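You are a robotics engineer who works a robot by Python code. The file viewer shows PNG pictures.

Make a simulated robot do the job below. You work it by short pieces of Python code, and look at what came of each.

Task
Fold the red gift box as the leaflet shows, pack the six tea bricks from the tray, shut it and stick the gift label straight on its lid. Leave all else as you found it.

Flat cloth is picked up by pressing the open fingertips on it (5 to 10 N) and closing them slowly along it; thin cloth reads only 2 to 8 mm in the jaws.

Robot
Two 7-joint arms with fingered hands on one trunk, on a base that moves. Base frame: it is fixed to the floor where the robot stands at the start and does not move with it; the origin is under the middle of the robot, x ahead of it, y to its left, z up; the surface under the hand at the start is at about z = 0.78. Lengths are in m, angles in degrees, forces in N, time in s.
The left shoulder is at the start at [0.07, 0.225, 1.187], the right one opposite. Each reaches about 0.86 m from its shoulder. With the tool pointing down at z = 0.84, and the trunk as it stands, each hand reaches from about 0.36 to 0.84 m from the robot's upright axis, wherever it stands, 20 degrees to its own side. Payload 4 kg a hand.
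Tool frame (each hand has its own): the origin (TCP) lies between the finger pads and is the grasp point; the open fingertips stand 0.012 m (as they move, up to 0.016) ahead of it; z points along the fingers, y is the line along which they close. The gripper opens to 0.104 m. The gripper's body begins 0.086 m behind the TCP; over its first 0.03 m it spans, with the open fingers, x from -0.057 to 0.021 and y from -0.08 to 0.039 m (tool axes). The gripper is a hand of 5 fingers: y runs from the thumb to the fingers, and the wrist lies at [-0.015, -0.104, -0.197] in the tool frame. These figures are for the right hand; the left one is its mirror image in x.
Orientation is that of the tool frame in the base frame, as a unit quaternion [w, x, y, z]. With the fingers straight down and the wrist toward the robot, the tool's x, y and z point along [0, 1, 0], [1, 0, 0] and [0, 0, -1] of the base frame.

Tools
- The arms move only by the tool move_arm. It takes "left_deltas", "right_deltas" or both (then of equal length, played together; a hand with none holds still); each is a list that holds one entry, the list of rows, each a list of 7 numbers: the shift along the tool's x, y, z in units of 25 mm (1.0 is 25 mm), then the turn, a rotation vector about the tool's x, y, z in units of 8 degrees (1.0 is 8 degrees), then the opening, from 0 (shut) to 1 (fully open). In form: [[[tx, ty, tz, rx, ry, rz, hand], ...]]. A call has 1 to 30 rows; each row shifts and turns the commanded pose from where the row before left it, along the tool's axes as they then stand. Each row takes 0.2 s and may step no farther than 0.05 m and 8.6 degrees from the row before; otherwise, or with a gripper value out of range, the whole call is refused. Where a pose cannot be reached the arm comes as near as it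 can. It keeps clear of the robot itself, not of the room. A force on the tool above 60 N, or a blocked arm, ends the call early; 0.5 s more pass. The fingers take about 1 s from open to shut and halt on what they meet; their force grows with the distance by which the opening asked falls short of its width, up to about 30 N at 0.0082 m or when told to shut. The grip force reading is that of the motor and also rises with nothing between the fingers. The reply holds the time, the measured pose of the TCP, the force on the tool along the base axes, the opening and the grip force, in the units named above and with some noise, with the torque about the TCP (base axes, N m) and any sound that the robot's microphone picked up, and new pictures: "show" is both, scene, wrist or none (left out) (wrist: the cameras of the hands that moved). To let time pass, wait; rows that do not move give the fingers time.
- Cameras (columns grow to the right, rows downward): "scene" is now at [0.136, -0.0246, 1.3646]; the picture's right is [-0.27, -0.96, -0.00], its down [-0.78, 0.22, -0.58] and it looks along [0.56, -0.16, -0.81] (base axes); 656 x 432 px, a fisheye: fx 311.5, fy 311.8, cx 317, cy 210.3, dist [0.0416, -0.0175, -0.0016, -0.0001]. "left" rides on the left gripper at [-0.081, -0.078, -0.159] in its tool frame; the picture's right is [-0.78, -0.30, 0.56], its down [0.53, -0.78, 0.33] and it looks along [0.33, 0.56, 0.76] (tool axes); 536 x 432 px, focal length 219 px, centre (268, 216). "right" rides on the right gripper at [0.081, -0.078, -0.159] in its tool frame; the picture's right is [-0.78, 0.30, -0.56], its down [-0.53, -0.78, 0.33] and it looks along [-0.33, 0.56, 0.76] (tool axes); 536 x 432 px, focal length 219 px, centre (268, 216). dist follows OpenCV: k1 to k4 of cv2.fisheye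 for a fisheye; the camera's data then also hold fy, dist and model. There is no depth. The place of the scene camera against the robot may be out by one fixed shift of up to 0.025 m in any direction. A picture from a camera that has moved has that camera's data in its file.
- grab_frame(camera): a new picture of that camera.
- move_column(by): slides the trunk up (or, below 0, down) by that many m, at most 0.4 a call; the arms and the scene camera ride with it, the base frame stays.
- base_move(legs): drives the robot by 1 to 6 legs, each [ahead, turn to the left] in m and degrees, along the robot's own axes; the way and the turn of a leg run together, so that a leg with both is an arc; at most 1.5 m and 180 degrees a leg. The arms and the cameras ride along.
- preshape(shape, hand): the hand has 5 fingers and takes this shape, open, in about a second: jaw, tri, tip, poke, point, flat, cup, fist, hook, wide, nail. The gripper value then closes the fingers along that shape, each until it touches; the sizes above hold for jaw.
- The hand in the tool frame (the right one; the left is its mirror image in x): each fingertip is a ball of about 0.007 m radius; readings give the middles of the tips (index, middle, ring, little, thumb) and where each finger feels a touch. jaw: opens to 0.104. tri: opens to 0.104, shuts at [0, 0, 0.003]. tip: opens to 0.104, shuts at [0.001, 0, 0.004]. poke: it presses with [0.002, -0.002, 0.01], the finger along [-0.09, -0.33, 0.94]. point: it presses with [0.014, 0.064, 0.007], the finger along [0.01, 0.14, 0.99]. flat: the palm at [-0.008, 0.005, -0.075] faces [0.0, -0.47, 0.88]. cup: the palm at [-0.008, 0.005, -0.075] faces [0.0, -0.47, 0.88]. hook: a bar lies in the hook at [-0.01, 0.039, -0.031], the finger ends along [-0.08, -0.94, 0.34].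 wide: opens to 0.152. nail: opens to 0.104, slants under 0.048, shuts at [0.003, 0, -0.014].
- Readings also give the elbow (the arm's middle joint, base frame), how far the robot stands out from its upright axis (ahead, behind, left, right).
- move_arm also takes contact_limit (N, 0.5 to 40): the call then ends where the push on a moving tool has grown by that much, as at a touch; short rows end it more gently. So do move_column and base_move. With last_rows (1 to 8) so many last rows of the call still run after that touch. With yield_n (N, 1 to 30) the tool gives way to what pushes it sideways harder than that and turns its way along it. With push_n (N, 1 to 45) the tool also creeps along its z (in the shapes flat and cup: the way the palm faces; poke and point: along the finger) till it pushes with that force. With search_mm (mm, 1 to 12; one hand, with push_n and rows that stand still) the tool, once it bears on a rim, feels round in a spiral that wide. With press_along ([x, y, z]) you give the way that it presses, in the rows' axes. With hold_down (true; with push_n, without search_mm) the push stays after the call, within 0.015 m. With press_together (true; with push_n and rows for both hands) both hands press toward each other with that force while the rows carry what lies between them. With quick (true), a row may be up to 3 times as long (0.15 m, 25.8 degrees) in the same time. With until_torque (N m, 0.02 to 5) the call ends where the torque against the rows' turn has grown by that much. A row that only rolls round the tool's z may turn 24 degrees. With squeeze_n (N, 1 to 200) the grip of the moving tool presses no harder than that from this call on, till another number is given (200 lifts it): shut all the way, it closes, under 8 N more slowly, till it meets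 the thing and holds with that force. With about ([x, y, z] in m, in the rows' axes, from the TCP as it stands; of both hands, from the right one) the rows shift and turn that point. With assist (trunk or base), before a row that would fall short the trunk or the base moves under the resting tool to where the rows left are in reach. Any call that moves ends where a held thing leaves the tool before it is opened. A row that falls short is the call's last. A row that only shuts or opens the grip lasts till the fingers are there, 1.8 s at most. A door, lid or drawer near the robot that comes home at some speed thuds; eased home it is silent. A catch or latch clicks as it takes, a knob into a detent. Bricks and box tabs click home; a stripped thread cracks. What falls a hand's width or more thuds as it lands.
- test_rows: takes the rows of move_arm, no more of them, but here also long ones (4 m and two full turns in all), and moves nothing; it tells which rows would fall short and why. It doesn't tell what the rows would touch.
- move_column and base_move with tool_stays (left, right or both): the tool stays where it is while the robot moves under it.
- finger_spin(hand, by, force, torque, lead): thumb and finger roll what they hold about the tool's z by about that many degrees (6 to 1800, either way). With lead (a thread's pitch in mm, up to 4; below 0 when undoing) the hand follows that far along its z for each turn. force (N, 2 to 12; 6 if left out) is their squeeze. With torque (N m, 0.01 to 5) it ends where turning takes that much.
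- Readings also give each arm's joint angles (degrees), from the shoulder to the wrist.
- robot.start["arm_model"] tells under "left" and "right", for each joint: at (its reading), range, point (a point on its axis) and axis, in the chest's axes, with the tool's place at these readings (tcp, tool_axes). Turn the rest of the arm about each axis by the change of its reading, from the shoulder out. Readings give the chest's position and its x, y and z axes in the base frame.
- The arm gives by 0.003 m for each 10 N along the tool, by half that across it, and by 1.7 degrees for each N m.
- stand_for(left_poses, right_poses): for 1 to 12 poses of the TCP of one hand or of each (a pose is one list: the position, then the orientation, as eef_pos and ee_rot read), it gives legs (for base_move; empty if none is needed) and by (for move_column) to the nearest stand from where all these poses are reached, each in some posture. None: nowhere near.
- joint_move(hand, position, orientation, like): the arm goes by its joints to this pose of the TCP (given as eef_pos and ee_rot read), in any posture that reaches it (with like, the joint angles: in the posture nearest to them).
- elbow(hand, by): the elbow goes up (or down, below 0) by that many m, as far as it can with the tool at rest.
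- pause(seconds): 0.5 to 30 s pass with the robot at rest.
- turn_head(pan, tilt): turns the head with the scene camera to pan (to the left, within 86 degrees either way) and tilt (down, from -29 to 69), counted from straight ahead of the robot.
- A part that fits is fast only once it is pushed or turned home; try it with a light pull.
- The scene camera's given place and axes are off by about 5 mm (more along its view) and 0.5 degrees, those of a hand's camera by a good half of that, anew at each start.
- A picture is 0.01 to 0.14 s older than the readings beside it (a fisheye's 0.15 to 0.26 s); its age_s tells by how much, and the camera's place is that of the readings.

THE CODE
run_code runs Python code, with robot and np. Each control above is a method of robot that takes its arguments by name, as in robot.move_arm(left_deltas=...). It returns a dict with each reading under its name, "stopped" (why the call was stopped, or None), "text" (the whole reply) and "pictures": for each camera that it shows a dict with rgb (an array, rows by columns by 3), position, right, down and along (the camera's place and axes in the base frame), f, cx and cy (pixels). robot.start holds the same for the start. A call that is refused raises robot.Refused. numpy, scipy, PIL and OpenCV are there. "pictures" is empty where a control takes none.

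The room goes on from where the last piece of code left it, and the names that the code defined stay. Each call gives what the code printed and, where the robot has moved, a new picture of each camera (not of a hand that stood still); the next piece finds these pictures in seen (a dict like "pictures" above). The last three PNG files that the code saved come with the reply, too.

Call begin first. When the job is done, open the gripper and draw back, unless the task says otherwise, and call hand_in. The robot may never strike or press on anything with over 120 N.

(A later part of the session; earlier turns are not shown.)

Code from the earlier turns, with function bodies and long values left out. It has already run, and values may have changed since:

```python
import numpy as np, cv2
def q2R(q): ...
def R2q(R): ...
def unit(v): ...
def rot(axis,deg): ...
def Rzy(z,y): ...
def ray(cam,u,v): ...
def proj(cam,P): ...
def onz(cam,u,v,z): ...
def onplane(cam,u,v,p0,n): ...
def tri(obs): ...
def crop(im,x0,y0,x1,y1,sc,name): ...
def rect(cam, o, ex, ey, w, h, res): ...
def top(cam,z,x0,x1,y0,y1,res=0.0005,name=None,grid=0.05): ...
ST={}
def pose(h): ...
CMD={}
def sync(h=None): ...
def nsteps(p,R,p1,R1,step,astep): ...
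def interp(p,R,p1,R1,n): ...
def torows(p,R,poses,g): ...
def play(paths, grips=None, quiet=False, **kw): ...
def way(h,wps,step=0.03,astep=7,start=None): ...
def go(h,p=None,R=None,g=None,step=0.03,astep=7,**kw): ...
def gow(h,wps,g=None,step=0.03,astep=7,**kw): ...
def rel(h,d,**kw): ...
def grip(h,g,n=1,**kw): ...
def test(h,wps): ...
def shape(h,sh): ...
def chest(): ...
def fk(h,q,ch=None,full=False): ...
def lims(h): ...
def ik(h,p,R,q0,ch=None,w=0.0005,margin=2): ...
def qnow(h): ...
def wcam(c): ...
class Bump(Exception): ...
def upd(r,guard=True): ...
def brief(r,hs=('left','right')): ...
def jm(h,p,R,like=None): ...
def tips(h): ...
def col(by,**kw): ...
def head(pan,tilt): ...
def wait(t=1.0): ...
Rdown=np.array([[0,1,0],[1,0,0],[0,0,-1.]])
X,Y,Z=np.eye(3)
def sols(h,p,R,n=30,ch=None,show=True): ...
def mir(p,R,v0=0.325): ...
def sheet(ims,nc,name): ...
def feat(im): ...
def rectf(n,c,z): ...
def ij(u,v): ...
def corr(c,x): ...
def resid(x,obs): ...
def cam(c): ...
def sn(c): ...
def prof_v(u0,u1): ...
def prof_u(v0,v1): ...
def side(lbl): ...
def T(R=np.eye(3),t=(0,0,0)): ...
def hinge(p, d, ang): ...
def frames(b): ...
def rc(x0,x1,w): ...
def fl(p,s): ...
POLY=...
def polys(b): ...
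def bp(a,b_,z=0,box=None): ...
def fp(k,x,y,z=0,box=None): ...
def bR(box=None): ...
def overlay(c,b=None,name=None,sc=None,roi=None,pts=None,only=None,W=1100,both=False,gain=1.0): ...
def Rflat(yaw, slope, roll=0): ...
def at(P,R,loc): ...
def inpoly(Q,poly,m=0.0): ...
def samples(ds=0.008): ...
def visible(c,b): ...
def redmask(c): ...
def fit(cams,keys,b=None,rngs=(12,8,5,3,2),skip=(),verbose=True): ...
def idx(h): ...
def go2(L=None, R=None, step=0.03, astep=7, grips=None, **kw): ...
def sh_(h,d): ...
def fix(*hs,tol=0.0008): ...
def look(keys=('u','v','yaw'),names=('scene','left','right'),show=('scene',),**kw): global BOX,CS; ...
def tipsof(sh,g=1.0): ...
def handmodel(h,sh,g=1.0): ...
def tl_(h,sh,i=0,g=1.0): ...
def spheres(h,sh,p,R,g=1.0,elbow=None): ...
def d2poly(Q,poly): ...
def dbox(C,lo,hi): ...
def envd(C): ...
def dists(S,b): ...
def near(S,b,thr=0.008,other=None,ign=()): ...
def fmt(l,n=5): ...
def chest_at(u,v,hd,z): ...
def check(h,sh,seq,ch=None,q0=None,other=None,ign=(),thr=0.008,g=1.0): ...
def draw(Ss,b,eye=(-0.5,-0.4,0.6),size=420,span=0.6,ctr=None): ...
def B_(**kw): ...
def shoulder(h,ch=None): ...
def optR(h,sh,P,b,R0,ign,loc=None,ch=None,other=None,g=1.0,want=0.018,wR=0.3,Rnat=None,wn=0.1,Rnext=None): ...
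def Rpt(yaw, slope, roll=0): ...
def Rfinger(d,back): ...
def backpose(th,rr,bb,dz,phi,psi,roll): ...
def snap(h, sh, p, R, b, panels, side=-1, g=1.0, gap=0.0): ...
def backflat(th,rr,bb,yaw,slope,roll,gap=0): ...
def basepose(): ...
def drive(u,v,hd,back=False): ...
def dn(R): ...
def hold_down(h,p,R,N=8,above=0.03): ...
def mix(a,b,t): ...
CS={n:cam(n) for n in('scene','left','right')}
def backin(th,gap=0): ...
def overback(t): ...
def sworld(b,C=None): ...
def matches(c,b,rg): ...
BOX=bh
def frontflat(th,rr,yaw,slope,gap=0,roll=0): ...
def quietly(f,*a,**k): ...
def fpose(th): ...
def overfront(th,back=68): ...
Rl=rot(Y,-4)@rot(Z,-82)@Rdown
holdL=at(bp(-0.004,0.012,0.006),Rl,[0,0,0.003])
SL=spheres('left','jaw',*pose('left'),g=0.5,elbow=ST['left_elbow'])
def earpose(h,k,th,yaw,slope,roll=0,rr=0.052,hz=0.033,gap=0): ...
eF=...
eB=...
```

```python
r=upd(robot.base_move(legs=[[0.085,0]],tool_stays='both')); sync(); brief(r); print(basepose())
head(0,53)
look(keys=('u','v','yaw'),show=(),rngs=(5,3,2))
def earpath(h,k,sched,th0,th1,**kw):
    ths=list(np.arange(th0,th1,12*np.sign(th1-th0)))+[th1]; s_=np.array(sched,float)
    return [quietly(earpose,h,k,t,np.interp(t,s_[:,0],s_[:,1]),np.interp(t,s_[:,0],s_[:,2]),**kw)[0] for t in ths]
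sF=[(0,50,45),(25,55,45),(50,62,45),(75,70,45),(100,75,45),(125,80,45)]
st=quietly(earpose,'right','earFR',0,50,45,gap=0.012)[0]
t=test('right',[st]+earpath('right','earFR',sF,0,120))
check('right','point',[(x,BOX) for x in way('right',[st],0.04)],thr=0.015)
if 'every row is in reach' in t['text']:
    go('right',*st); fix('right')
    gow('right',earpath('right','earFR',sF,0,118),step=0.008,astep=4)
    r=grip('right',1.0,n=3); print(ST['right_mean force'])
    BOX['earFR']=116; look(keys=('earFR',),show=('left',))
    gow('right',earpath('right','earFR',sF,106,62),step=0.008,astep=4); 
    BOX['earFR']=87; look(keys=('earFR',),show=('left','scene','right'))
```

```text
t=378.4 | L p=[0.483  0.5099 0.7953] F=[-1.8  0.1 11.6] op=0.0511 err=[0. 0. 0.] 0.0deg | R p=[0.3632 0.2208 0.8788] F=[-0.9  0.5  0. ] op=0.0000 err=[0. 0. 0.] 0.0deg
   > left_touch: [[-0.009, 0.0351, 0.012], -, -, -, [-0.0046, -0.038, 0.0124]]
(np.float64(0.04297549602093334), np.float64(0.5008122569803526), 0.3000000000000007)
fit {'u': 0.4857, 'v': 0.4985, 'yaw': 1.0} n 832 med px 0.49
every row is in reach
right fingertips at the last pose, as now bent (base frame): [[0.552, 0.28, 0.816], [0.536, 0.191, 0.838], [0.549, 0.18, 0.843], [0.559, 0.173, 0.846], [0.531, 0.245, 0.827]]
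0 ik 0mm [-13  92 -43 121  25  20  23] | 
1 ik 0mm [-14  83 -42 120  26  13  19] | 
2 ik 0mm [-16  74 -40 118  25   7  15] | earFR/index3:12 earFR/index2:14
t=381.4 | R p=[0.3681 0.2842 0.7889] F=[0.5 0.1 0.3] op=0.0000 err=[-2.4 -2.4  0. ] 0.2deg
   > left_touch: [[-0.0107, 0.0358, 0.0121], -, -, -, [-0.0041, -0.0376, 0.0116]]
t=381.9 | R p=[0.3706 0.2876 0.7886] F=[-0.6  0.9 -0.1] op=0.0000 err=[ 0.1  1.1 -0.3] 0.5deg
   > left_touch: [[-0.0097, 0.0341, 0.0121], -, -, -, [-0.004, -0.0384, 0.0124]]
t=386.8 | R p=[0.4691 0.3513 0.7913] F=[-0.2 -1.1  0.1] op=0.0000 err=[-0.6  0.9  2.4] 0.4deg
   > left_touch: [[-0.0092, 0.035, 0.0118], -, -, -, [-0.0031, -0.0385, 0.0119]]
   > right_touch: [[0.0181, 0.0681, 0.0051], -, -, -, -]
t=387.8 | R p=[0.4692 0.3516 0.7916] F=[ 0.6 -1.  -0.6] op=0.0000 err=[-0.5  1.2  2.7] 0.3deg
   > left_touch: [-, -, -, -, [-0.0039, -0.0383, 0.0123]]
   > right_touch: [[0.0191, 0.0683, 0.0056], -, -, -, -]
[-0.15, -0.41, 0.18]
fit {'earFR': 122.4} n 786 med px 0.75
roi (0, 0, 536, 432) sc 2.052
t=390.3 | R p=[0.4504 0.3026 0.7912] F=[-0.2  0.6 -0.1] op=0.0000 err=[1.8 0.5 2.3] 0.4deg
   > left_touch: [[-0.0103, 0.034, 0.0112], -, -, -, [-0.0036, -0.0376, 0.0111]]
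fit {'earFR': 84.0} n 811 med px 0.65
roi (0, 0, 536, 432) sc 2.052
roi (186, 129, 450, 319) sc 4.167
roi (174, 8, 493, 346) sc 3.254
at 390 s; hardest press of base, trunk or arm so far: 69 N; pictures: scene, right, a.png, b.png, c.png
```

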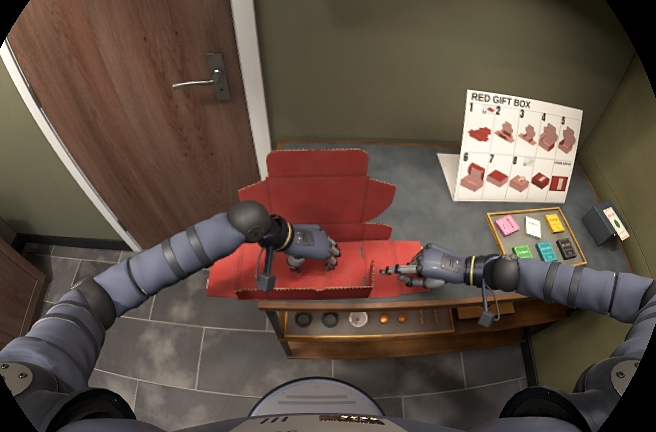

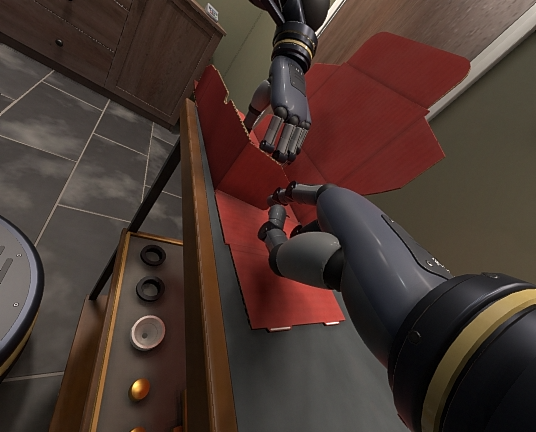

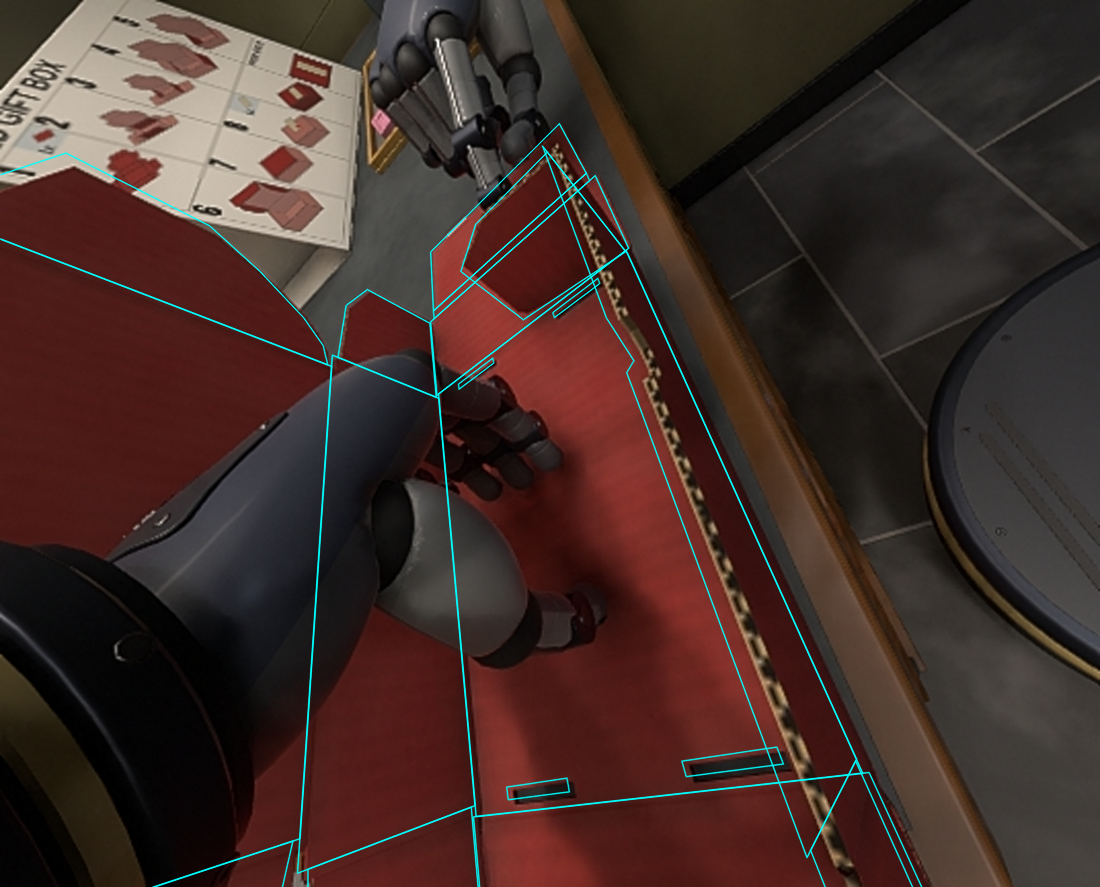

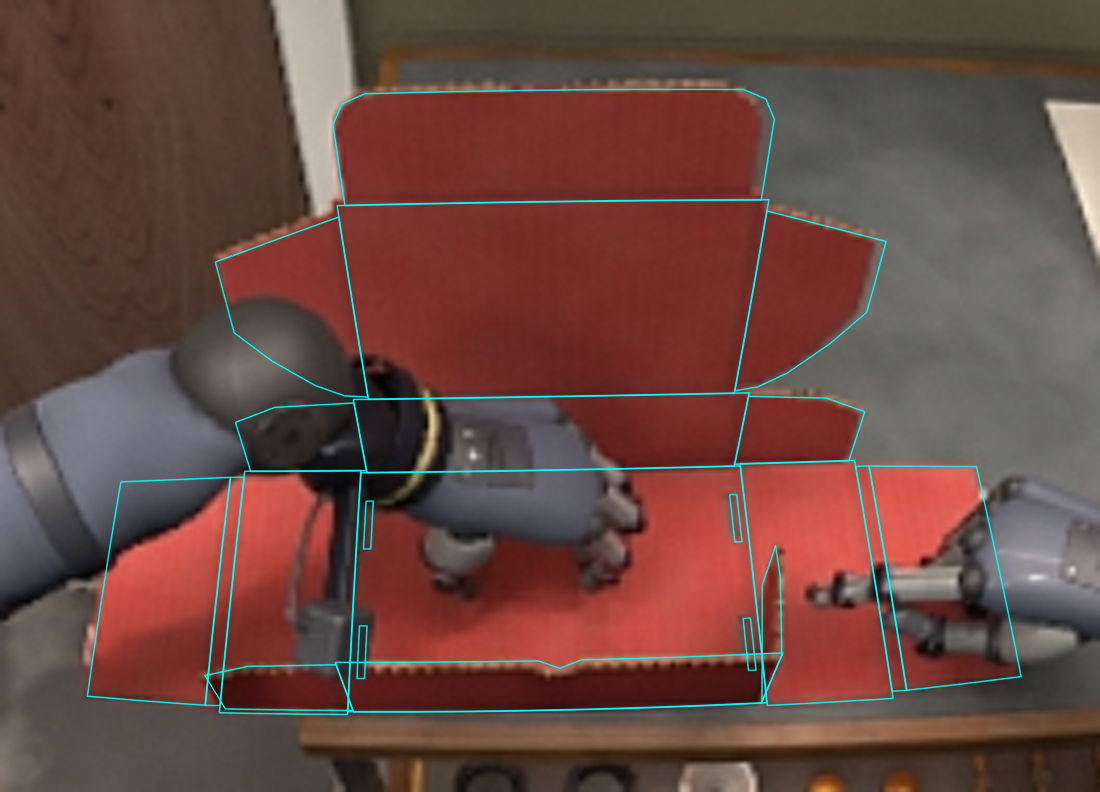

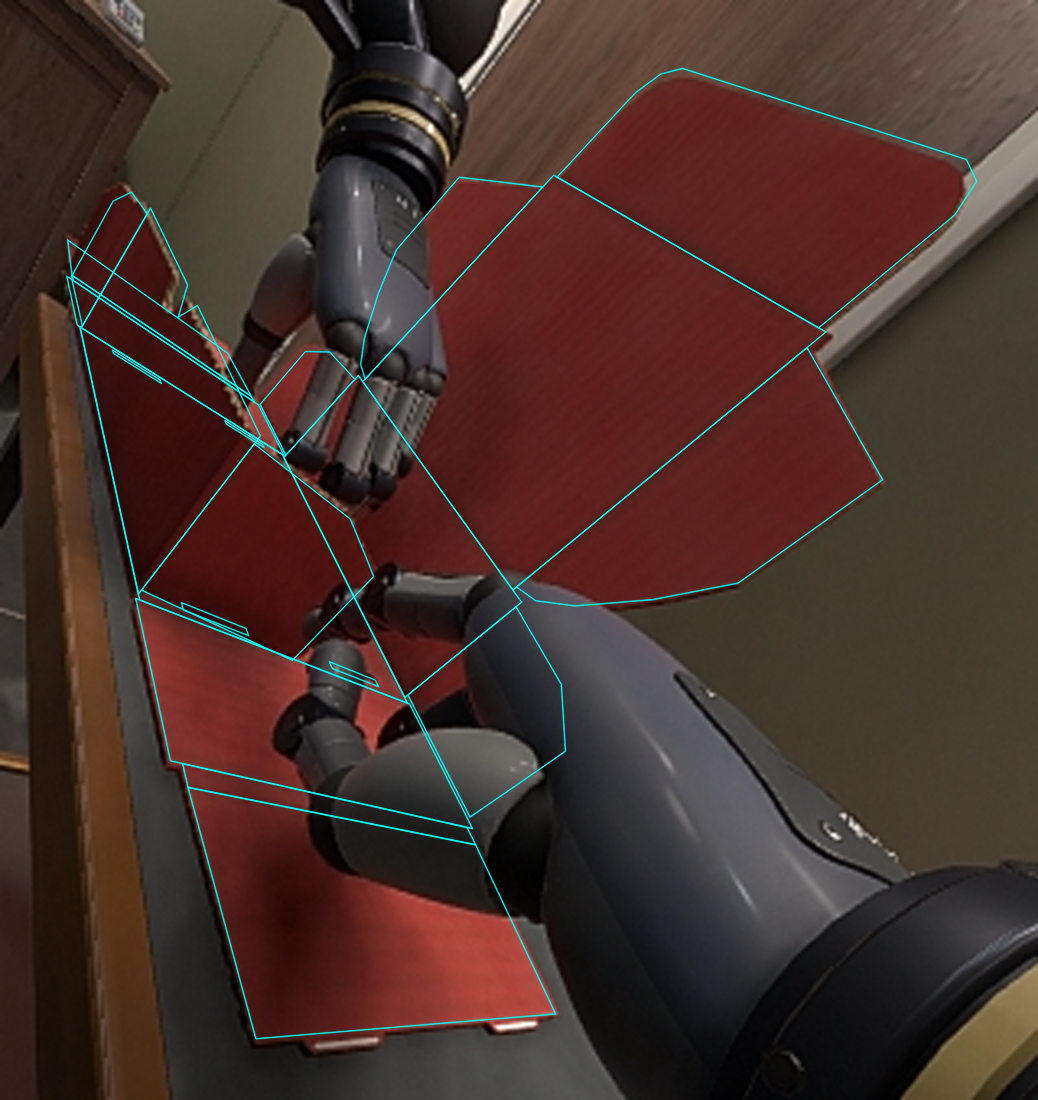

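```python
BOX['front']=88
gow('right',earpath('right','earFR',sF,74,122),step=0.008,astep=4); grip('right',1.0,n=3,quiet=True)
gow('right',earpath('right','earFR',sF,110,62),step=0.01,astep=4,quiet=True); BOX['earFR']=88
sB=[(0,92,42),(25,90,42),(50,85,43),(75,80,45),(125,80,45)]
st=quietly(earpose,'right','earBR',0,92,42,gap=0.010,rr=0.055,hz=0.03)[0]
w=[(CMD['right'][0]+[0.02,-0.06,0.0],CMD['right'][1]),(st[0]+[0,-0.04,0],st[1]),st]
check('right','point',[(x,BOX) for x in way('right',w,0.04)],thr=0.015)
t=test('right',w+earpath('right','earBR',sB,0,122))
if 'every row is in reach' in t['text']:
    gow('right',w[:2]); fix('right'); go('right',*st,step=0.01)
    gow('right',earpath('right','earBR',sB,0,120),step=0.008,astep=4)
    r=grip('right',1.0,n=3); print(ST['right_mean force'])
    gow('right',earpath('right','earBR',sB,108,62),step=0.008,astep=4); 
    go('right',CMD['right'][0]+[-0.05,-0.06,0.05],rot(Y,10)@CMD['right'][1])
    BOX['earBR']=87; look(keys=('u','v','yaw','front','back','earFR','earBR'),show=('left','scene','right'),rngs=(5,3,2))
```

```text
t=392.8 | R p=[0.4703 0.3545 0.7923] F=[0.2 0.8 0.3] op=0.0961 err=[2.3 0.6 1.7] 0.6deg
   > left_touch: [[-0.0097, 0.0361, 0.0126], -, -, -, [-0.0047, -0.0383, 0.0121]]
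   > right_touch: [[0.0191, 0.0681, 0.0045], -, -, -, -]
0 ik 0mm [ 47  70 -94  98  -8  27  56] | 
1 ik 0mm [ 48  71 -93  94  -8  32  56] | 
2 ik 0mm [ 53  64 -95  82 -12  43  60] | 
3 ik 0mm [ 57  56 -96  69 -14  54  61] | 
4 ik 0mm [ 59  46 -96  52 -16  68  60] | 
5 ik 0mm [ 60  29 -97  19 -16  88  55] | 
6 ik 0mm [ 61  32 -97  33 -17  78  59] | earBR/index2:10 earBR/index3:10
every row is in reach
right fingertips at the last pose, as now bent (base frame): [[0.601, 0.273, 0.821], [0.586, 0.184, 0.843], [0.598, 0.172, 0.847], [0.609, 0.166, 0.851], [0.58, 0.238, 0.831]]
t=398.9 | R p=[0.6005 0.2481 0.7855] F=[ 0.3 -0.  -0.7] op=0.0959 err=[1.6 2.3 4. ] 0.1deg
   > left_touch: [[-0.0096, 0.0359, 0.0112], -, -, -, [-0.0045, -0.038, 0.0117]]
t=399.6 | R p=[0.5977 0.2449 0.7815] F=[-0.3 -0.4 -0.2] op=0.0959 err=[-1.1 -0.9  0. ] 0.1deg
   > left_touch: [[-0.0092, 0.0347, 0.0126], -, -, -, [-0.0045, -0.0385, 0.012]]
t=401.0 | R p=[0.5982 0.2843 0.7803] F=[0.5 0.1 0.7] op=0.0959 err=[-0.7 -1.5 -1.2] 0.1deg
   > left_touch: [[-0.0095, 0.0335, 0.0126], -, -, -, [-0.004, -0.0373, 0.0123]]
t=405.9 | R p=[0.5149 0.3527 0.7892] F=[ 0.  -0.4 -0.9] op=0.0959 err=[-1.5 -0.9 -3.1] 0.3deg
   > left_touch: [[-0.0087, 0.0334, 0.0123], -, -, -, [-0.0028, -0.0385, 0.0117]]
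   > right_touch: [[0.0105, 0.0696, 0.0048], -, -, -, -]
t=407.0 | R p=[0.5147 0.3523 0.7891] F=[-0.6 -0.7 -0.9] op=0.0003 err=[-1.7 -1.3 -3.2] 0.3deg
   > left_touch: [[-0.0092, 0.0352, 0.0122], -, -, -, [-0.0024, -0.0369, 0.0122]]
   > right_touch: [[0.0101, 0.0692, 0.0052], -, -, -, -]
[-0.54, -0.43, 0.25]
t=409.5 | R p=[0.5259 0.3036 0.7889] F=[ 0.3  0.3 -0.6] op=0.0003 err=[-2.3 -0.4 -1.8] 0.3deg
   > left_touch: [[-0.01, 0.0365, 0.0122], -, -, -, [-0.0035, -0.0381, 0.011]]
t=411.0 | R p=[0.4781 0.2402 0.8378] F=[0.1 0.  0.3] op=0.0003 err=[-0.2 -3.8 -2.9] 0.2deg
   > left_touch: [[-0.0105, 0.0351, 0.0114], -, -, -, [-0.0041, -0.0376, 0.0121]]
fit {'u': 0.4851, 'v': 0.5005, 'yaw': 0.7, 'front': 88.7, 'back': 84.0, 'earFR': 88.3, 'earBR': 84.0} n 816 med px 0.54
roi (0, 11, 536, 432) sc 2.052
roi (185, 127, 449, 320) sc 4.167
roi (168, 41, 437, 318) sc 3.971
at 411 s; hardest press of base, trunk or arm so far: 69 N; pictures: scene, right, a.png, b.png, c.png
```

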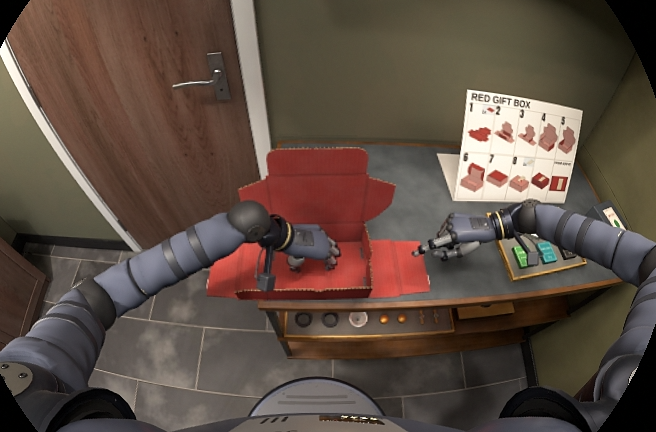

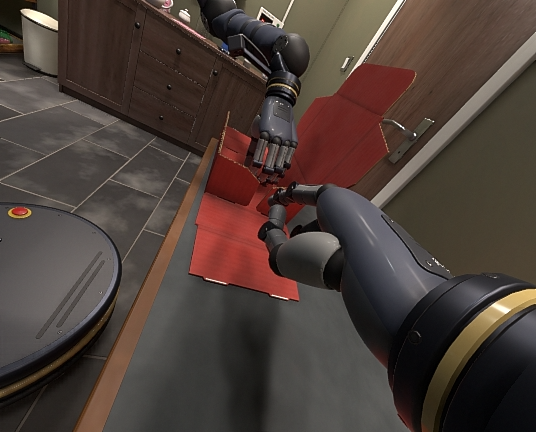

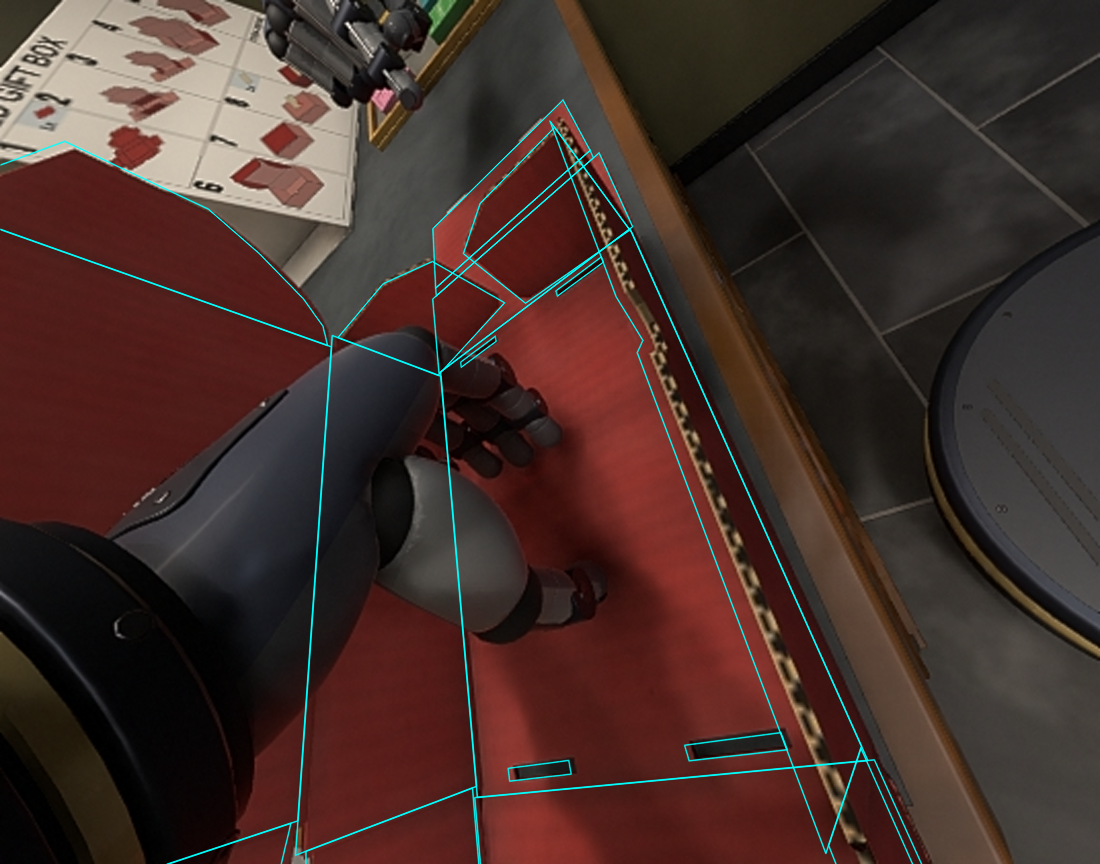

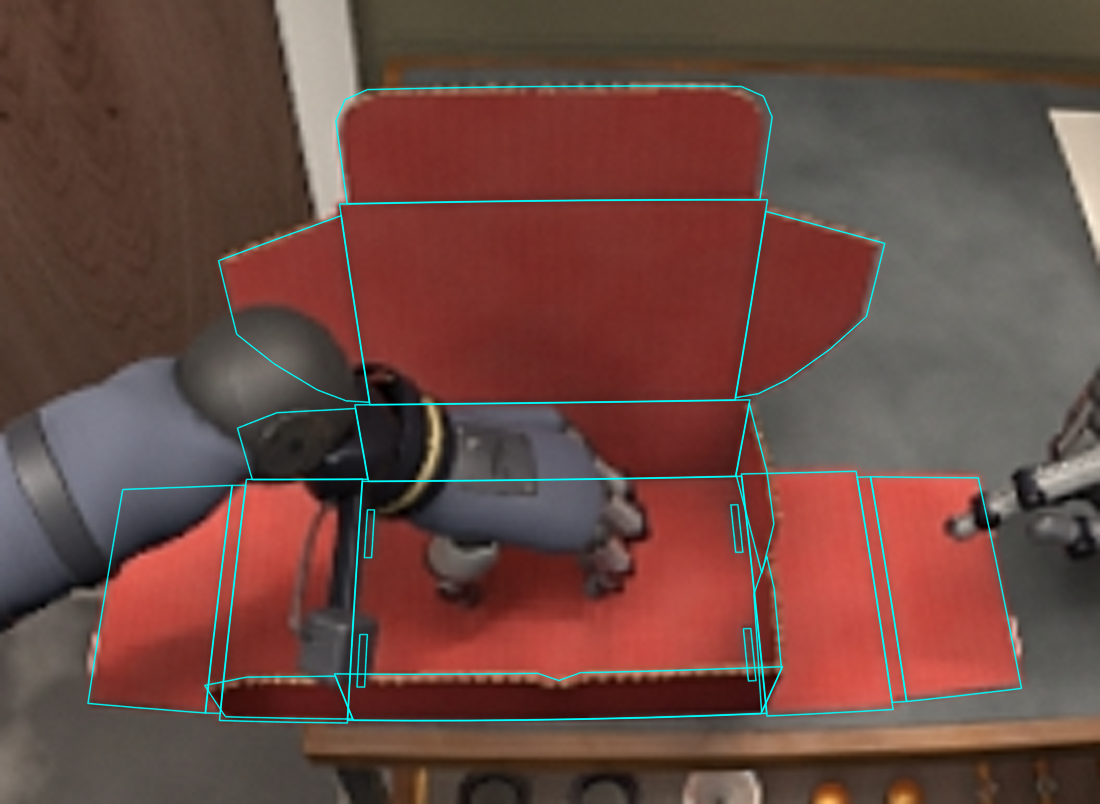

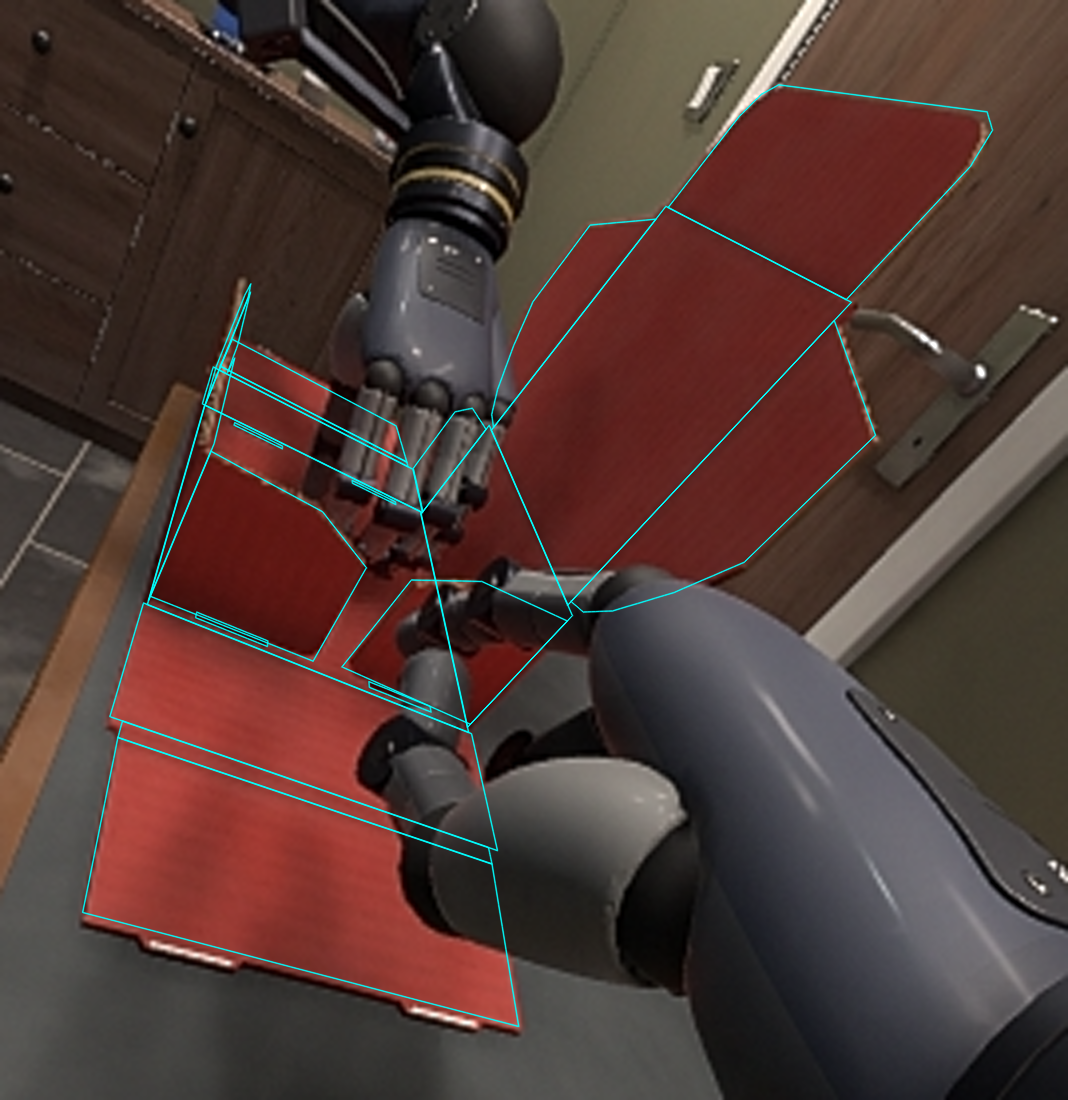

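```python
pp=earpath('right','earBR',sB,64,126)
gow('right',[(pp[0][0]+[0,-0.03,0],pp[0][1])]); gow('right',pp,step=0.008,astep=4); grip('right',1.0,n=3,quiet=True)
gow('right',earpath('right','earBR',sB,114,62),step=0.01,astep=4,quiet=True); BOX['earBR']=88
go('right',CMD['right'][0]+[-0.06,-0.07,0.07],rot(Y,10)@CMD['right'][1])
shape('right','jaw'); grip('right',0.5)
def release(h,dz=0.04,d=(0,0)):
    go(h,CMD[h][0]+[d[0],d[1],dz],step=0.012); sync(h)
release('left',0.05); gow('left',[CMD['left'][0]+[-0.015,0.01,0.06],([0.44,0.76,0.92],Rl)]); 
go('left',[0.37,0.79,0.88],Rpt(-60,45)); shape('left','point')
look(keys=('u','v','yaw','front','back','earFR','earBR'),show=('scene',),rngs=(5,3,2))
Rr_=rot(Y,-4)@rot(Z,82)@Rdown
holdR=at(bp(-0.004,-0.012,0.006),Rr_,[0,0,0.003])
w=[(holdR[0]+[-0.03,-0.17,0.11],Rr_),(holdR[0]+[-0.015,0,0.10],Rr_),(holdR[0]+[0,0,0.03],Rr_)]
check('right','jaw',[(x,BOX) for x in way('right',w,0.05,20)],thr=0.015,g=0.5)
test('right',w+[holdR])
```

```text
t=412.1 | R p=[0.526  0.2732 0.7907] F=[ 0.1 -0.6 -0.1] op=0.0003 err=[-0.4 -3.9 -1.6] 0.4deg
   > left_touch: [[-0.0093, 0.0351, 0.0122], -, -, -, [-0.0026, -0.039, 0.0115]]
t=415.6 | R p=[0.5171 0.3578 0.7923] F=[-0.9  0.2 -0.6] op=0.0960 err=[-1.4 -2.9 -1.4] 0.5deg
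   > left_touch: [[-0.0088, 0.0347, 0.0122], -, -, -, [-0.0033, -0.0378, 0.0124]]
   > right_touch: [[0.0103, 0.068, 0.005], -, -, -, -]
t=420.3 | R p=[0.4647 0.2333 0.8588] F=[-0.   0.8  0. ] op=0.0000 err=[-3.3 -2.5 -3.2] 0.4deg
   > left_touch: [[-0.01, 0.035, 0.0118], -, -, -, [-0.0045, -0.038, 0.0119]]
t=421.2 | R p=[0.4648 0.2333 0.8584] F=[-0.1 -0.2  0.5] op=0.0950 err=[-3.2 -2.5 -3.6] 0.4deg
   > left_touch: [[-0.0083, 0.0337, 0.0119], -, -, -, [-0.003, -0.0382, 0.0125]]
t=422.7 | R p=[0.4651 0.2332 0.8585] F=[-0.5  0.3  0.2] op=0.0508 err=[-2.9 -2.6 -3.5] 0.4deg
   > left_touch: [[-0.0094, 0.0352, 0.0118], -, -, -, [-0.0039, -0.0373, 0.0116]]
t=424.0 | L p=[0.4825 0.5124 0.8383] F=[ 0.1 -0.4  0.2] op=0.0518 err=[-0.6  2.5 -7. ] 0.4deg
t=427.0 | L p=[0.4401 0.76   0.9211] F=[-0.   0.4  0.9] op=0.0518 err=[0.1 0.  1.1] 0.2deg
t=429.4 | L p=[0.3706 0.7909 0.8825] F=[ 0.5  0.8 -0.5] op=0.0518 err=[0.6 0.9 2.5] 0.3deg
t=430.9 | L p=[0.3705 0.7909 0.8826] F=[-0.6 -0.4 -0.8] op=0.0000 err=[0.5 0.9 2.6] 0.3deg
fit {'u': 0.4846, 'v': 0.5001, 'yaw': 1.0, 'front': 87.4, 'back': 81.2, 'earFR': 89.4, 'earBR': 90.4} n 1065 med px 0.42
roi (185, 123, 449, 320) sc 4.167
0 ik 0mm [  80   71 -110  106  -44   40  100] | 
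1 ik 0mm [  89   66 -114  120  -82   35  139] | 
2 ik 0mm [  89   59 -114  121  -89   33  152] | 
3 ik 0mm [  88   52 -113  120  -97   32  163] | 
4 ik 0mm [  77   46  -99  118 -105   40  170] | 
5 ik 0mm [  60   38  -79  115 -113   54  170] | 
6 ik 0mm [  57   37  -81  110 -114   51  167] | 
7 ik 0mm [  54   36  -82  105 -115   47  163] | 
every row is in reach
right fingertips at the last pose, as now bent (base frame): [[0.592, 0.384, 0.783], [0.607, 0.378, 0.784], [0.622, 0.373, 0.79], [0.637, 0.369, 0.803], [0.572, 0.32, 0.784]]
at 431 s; hardest press of base, trunk or arm so far: 69 N; pictures: scene, right, left, a.png
```

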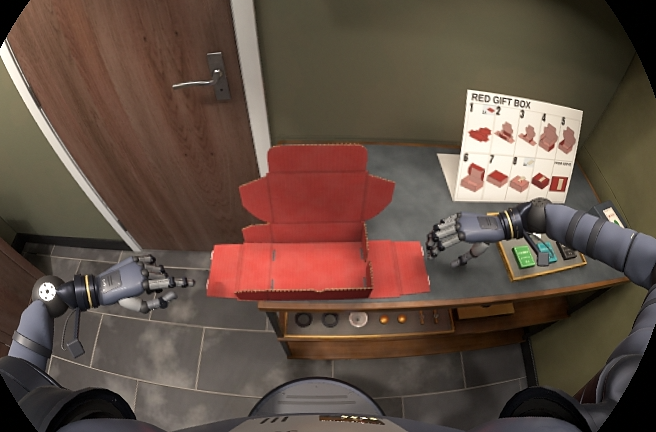

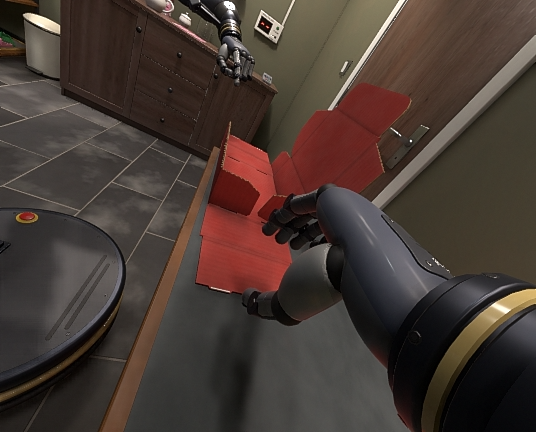

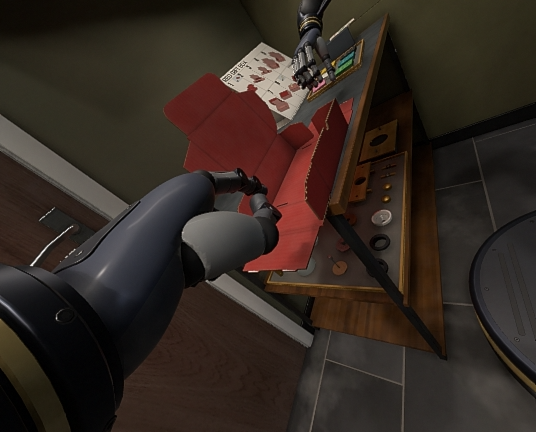

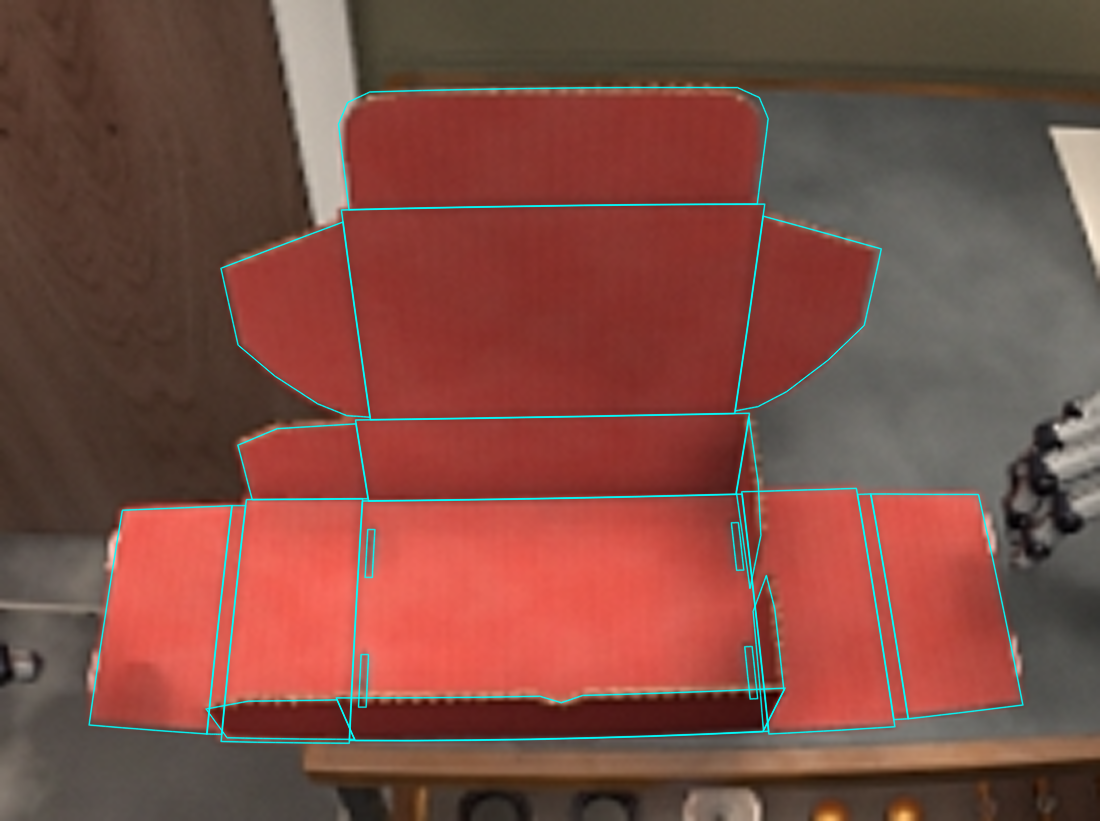

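```python
gow('right',w[:2]); hold_down('right',*holdR,N=12,above=0.025); print(qnow('right'))
SR=spheres('right','jaw',*pose('right'),g=0.5,elbow=ST['right_elbow'])
sFL=[(a,-b,c) for a,b,c in sF]; sBL=[(a,-b,c) for a,b,c in sB]
st=quietly(earpose,'left','earFL',0,-50,45,gap=0.012,hz=0.024)[0]
check('left','point',[(x,BOX) for x in way('left',[st],0.04)]+[(x,B_(earFL=t)) for x,t in zip(earpath('left','earFL',sFL,0,120,hz=0.024),range(0,121,12))][::2],thr=0.012,other=SR,ign=[('earFL','index')])
t=test('left',[st]+earpath('left','earFL',sFL,0,122,hz=0.024))
if 'every row is in reach' in t['text']:
    go('left',*st); fix('left')
    gow('left',earpath('left','earFL',sFL,0,120,hz=0.024),step=0.008,astep=4)
    r=grip('left',1.0,n=3); print(ST['left_mean force'])
    gow('left',earpath('left','earFL',sFL,108,62,hz=0.024),step=0.008,astep=4); 
    BOX['earFL']=87; look(keys=('u','v','yaw','front','back','earFL'),show=('right','scene'),rngs=(5,3,2))
```

```text
t=433.6 | R p=[0.4639 0.4869 0.8861] F=[-0.9  0.4 -0.6] op=0.0512 err=[-1.8 -1.2 -5.4] 0.4deg
t=435.4 | R p=[0.4799 0.4876 0.8137] F=[-1.6  0.5 -0.3] op=0.0512 err=[-0.7 -0.4 -2.8] 0.4deg
t=436.5 | R p=[0.4794 0.4871 0.8149] F=[-0.  -0.2 -0.1] op=0.0512 err=[-1.2 -0.9 -1.6] 0.3deg
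t=440.2 | R p=[0.479  0.4876 0.7942] F=[-0.2  0.  11.7] op=0.0516 err=[-1.7 -0.5 -5.3] 0.5deg
   > right_touch: [[0.0101, 0.0351, 0.0124], -, -, -, [0.0054, -0.038, 0.011]]
[  56.7   35.3  -89.4  102.6 -115.4   40.5  164.3]
0 ik 0mm [-39  44  19 121 103 -52 -72] | 
1 ik 0mm [-39  40  14 121  97 -47 -71] | 
2 ik 0mm [-38  37   9 121  91 -43 -70] | 
3 ik 0mm [-37  32   4 119  86 -39 -70] | 
4 ik 0mm [-35  33   3 118  85 -40 -68] | 
5 ik 0mm [-27  35   1 113  88 -45 -70] | 
6 ik 0mm [-18  36  -3 108  90 -51 -72] | 
7 ik 0mm [ -8  36  -8 102  92 -58 -74] | 
8 ik 0mm [ -2  34 -12  98  91 -62 -76] | 
9 ik 0mm [  2  32 -16  97  91 -65 -76] | 
every row is in reach
left fingertips at the last pose, as now bent (base frame): [[0.593, 0.452, 0.809], [0.62, 0.537, 0.832], [0.636, 0.541, 0.836], [0.648, 0.542, 0.839], [0.59, 0.492, 0.819]]
t=441.7 | L p=[0.3633 0.7071 0.7799] F=[-0.1  0.1  0. ] op=0.0962 err=[ 2.3 -0.7  1. ] 0.3deg
   > right_touch: [-, -, -, -, [0.0036, -0.0374, 0.0115]]
t=442.5 | L p=[0.3598 0.7087 0.7789] F=[ 0.2 -1.1  0.5] op=0.0962 err=[-1.2  0.9  0. ] 0.3deg
   > right_touch: [[0.0103, 0.0342, 0.0114], -, -, -, [0.0038, -0.0389, 0.011]]
t=448.0 | L p=[0.459  0.6462 0.7821] F=[0.4 1.4 0.7] op=0.0000 err=[-3.2  0.5 -0. ] 0.3deg
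   > left_touch: [[-0.0194, 0.068, 0.0054], -, -, -, -]
   > right_touch: [[0.0104, 0.0354, 0.0116], -, -, -, [0.0049, -0.0377, 0.0118]]
t=449.1 | L p=[0.4594 0.6463 0.7817] F=[-0.4  1.3 -0.3] op=0.0962 err=[-2.8  0.6 -0.4] 0.3deg
   > left_touch: [[-0.0185, 0.0668, 0.0049], -, -, -, -]
   > right_touch: [[0.0097, 0.0346, 0.0119], -, -, -, [0.0043, -0.0377, 0.0115]]
[0.28, 0.52, -0.11]
t=451.7 | L p=[0.4365 0.6957 0.7812] F=[ 0.1  0.3 -0.5] op=0.0962 err=[-3.   0.6 -0.5] 0.2deg
   > right_touch: [[0.0101, 0.0342, 0.0117], -, -, -, [0.005, -0.0382, 0.0114]]
fit {'u': 0.4842, 'v': 0.4987, 'yaw': 1.1, 'front': 88.6, 'back': 80.8, 'earFL': 83.3} n 842 med px 0.55
roi (0, 51, 536, 432) sc 2.052
roi (186, 121, 450, 320) sc 4.167
at 452 s; hardest press of base, trunk or arm so far: 69 N; pictures: scene, right, left, a.png, b.png
```

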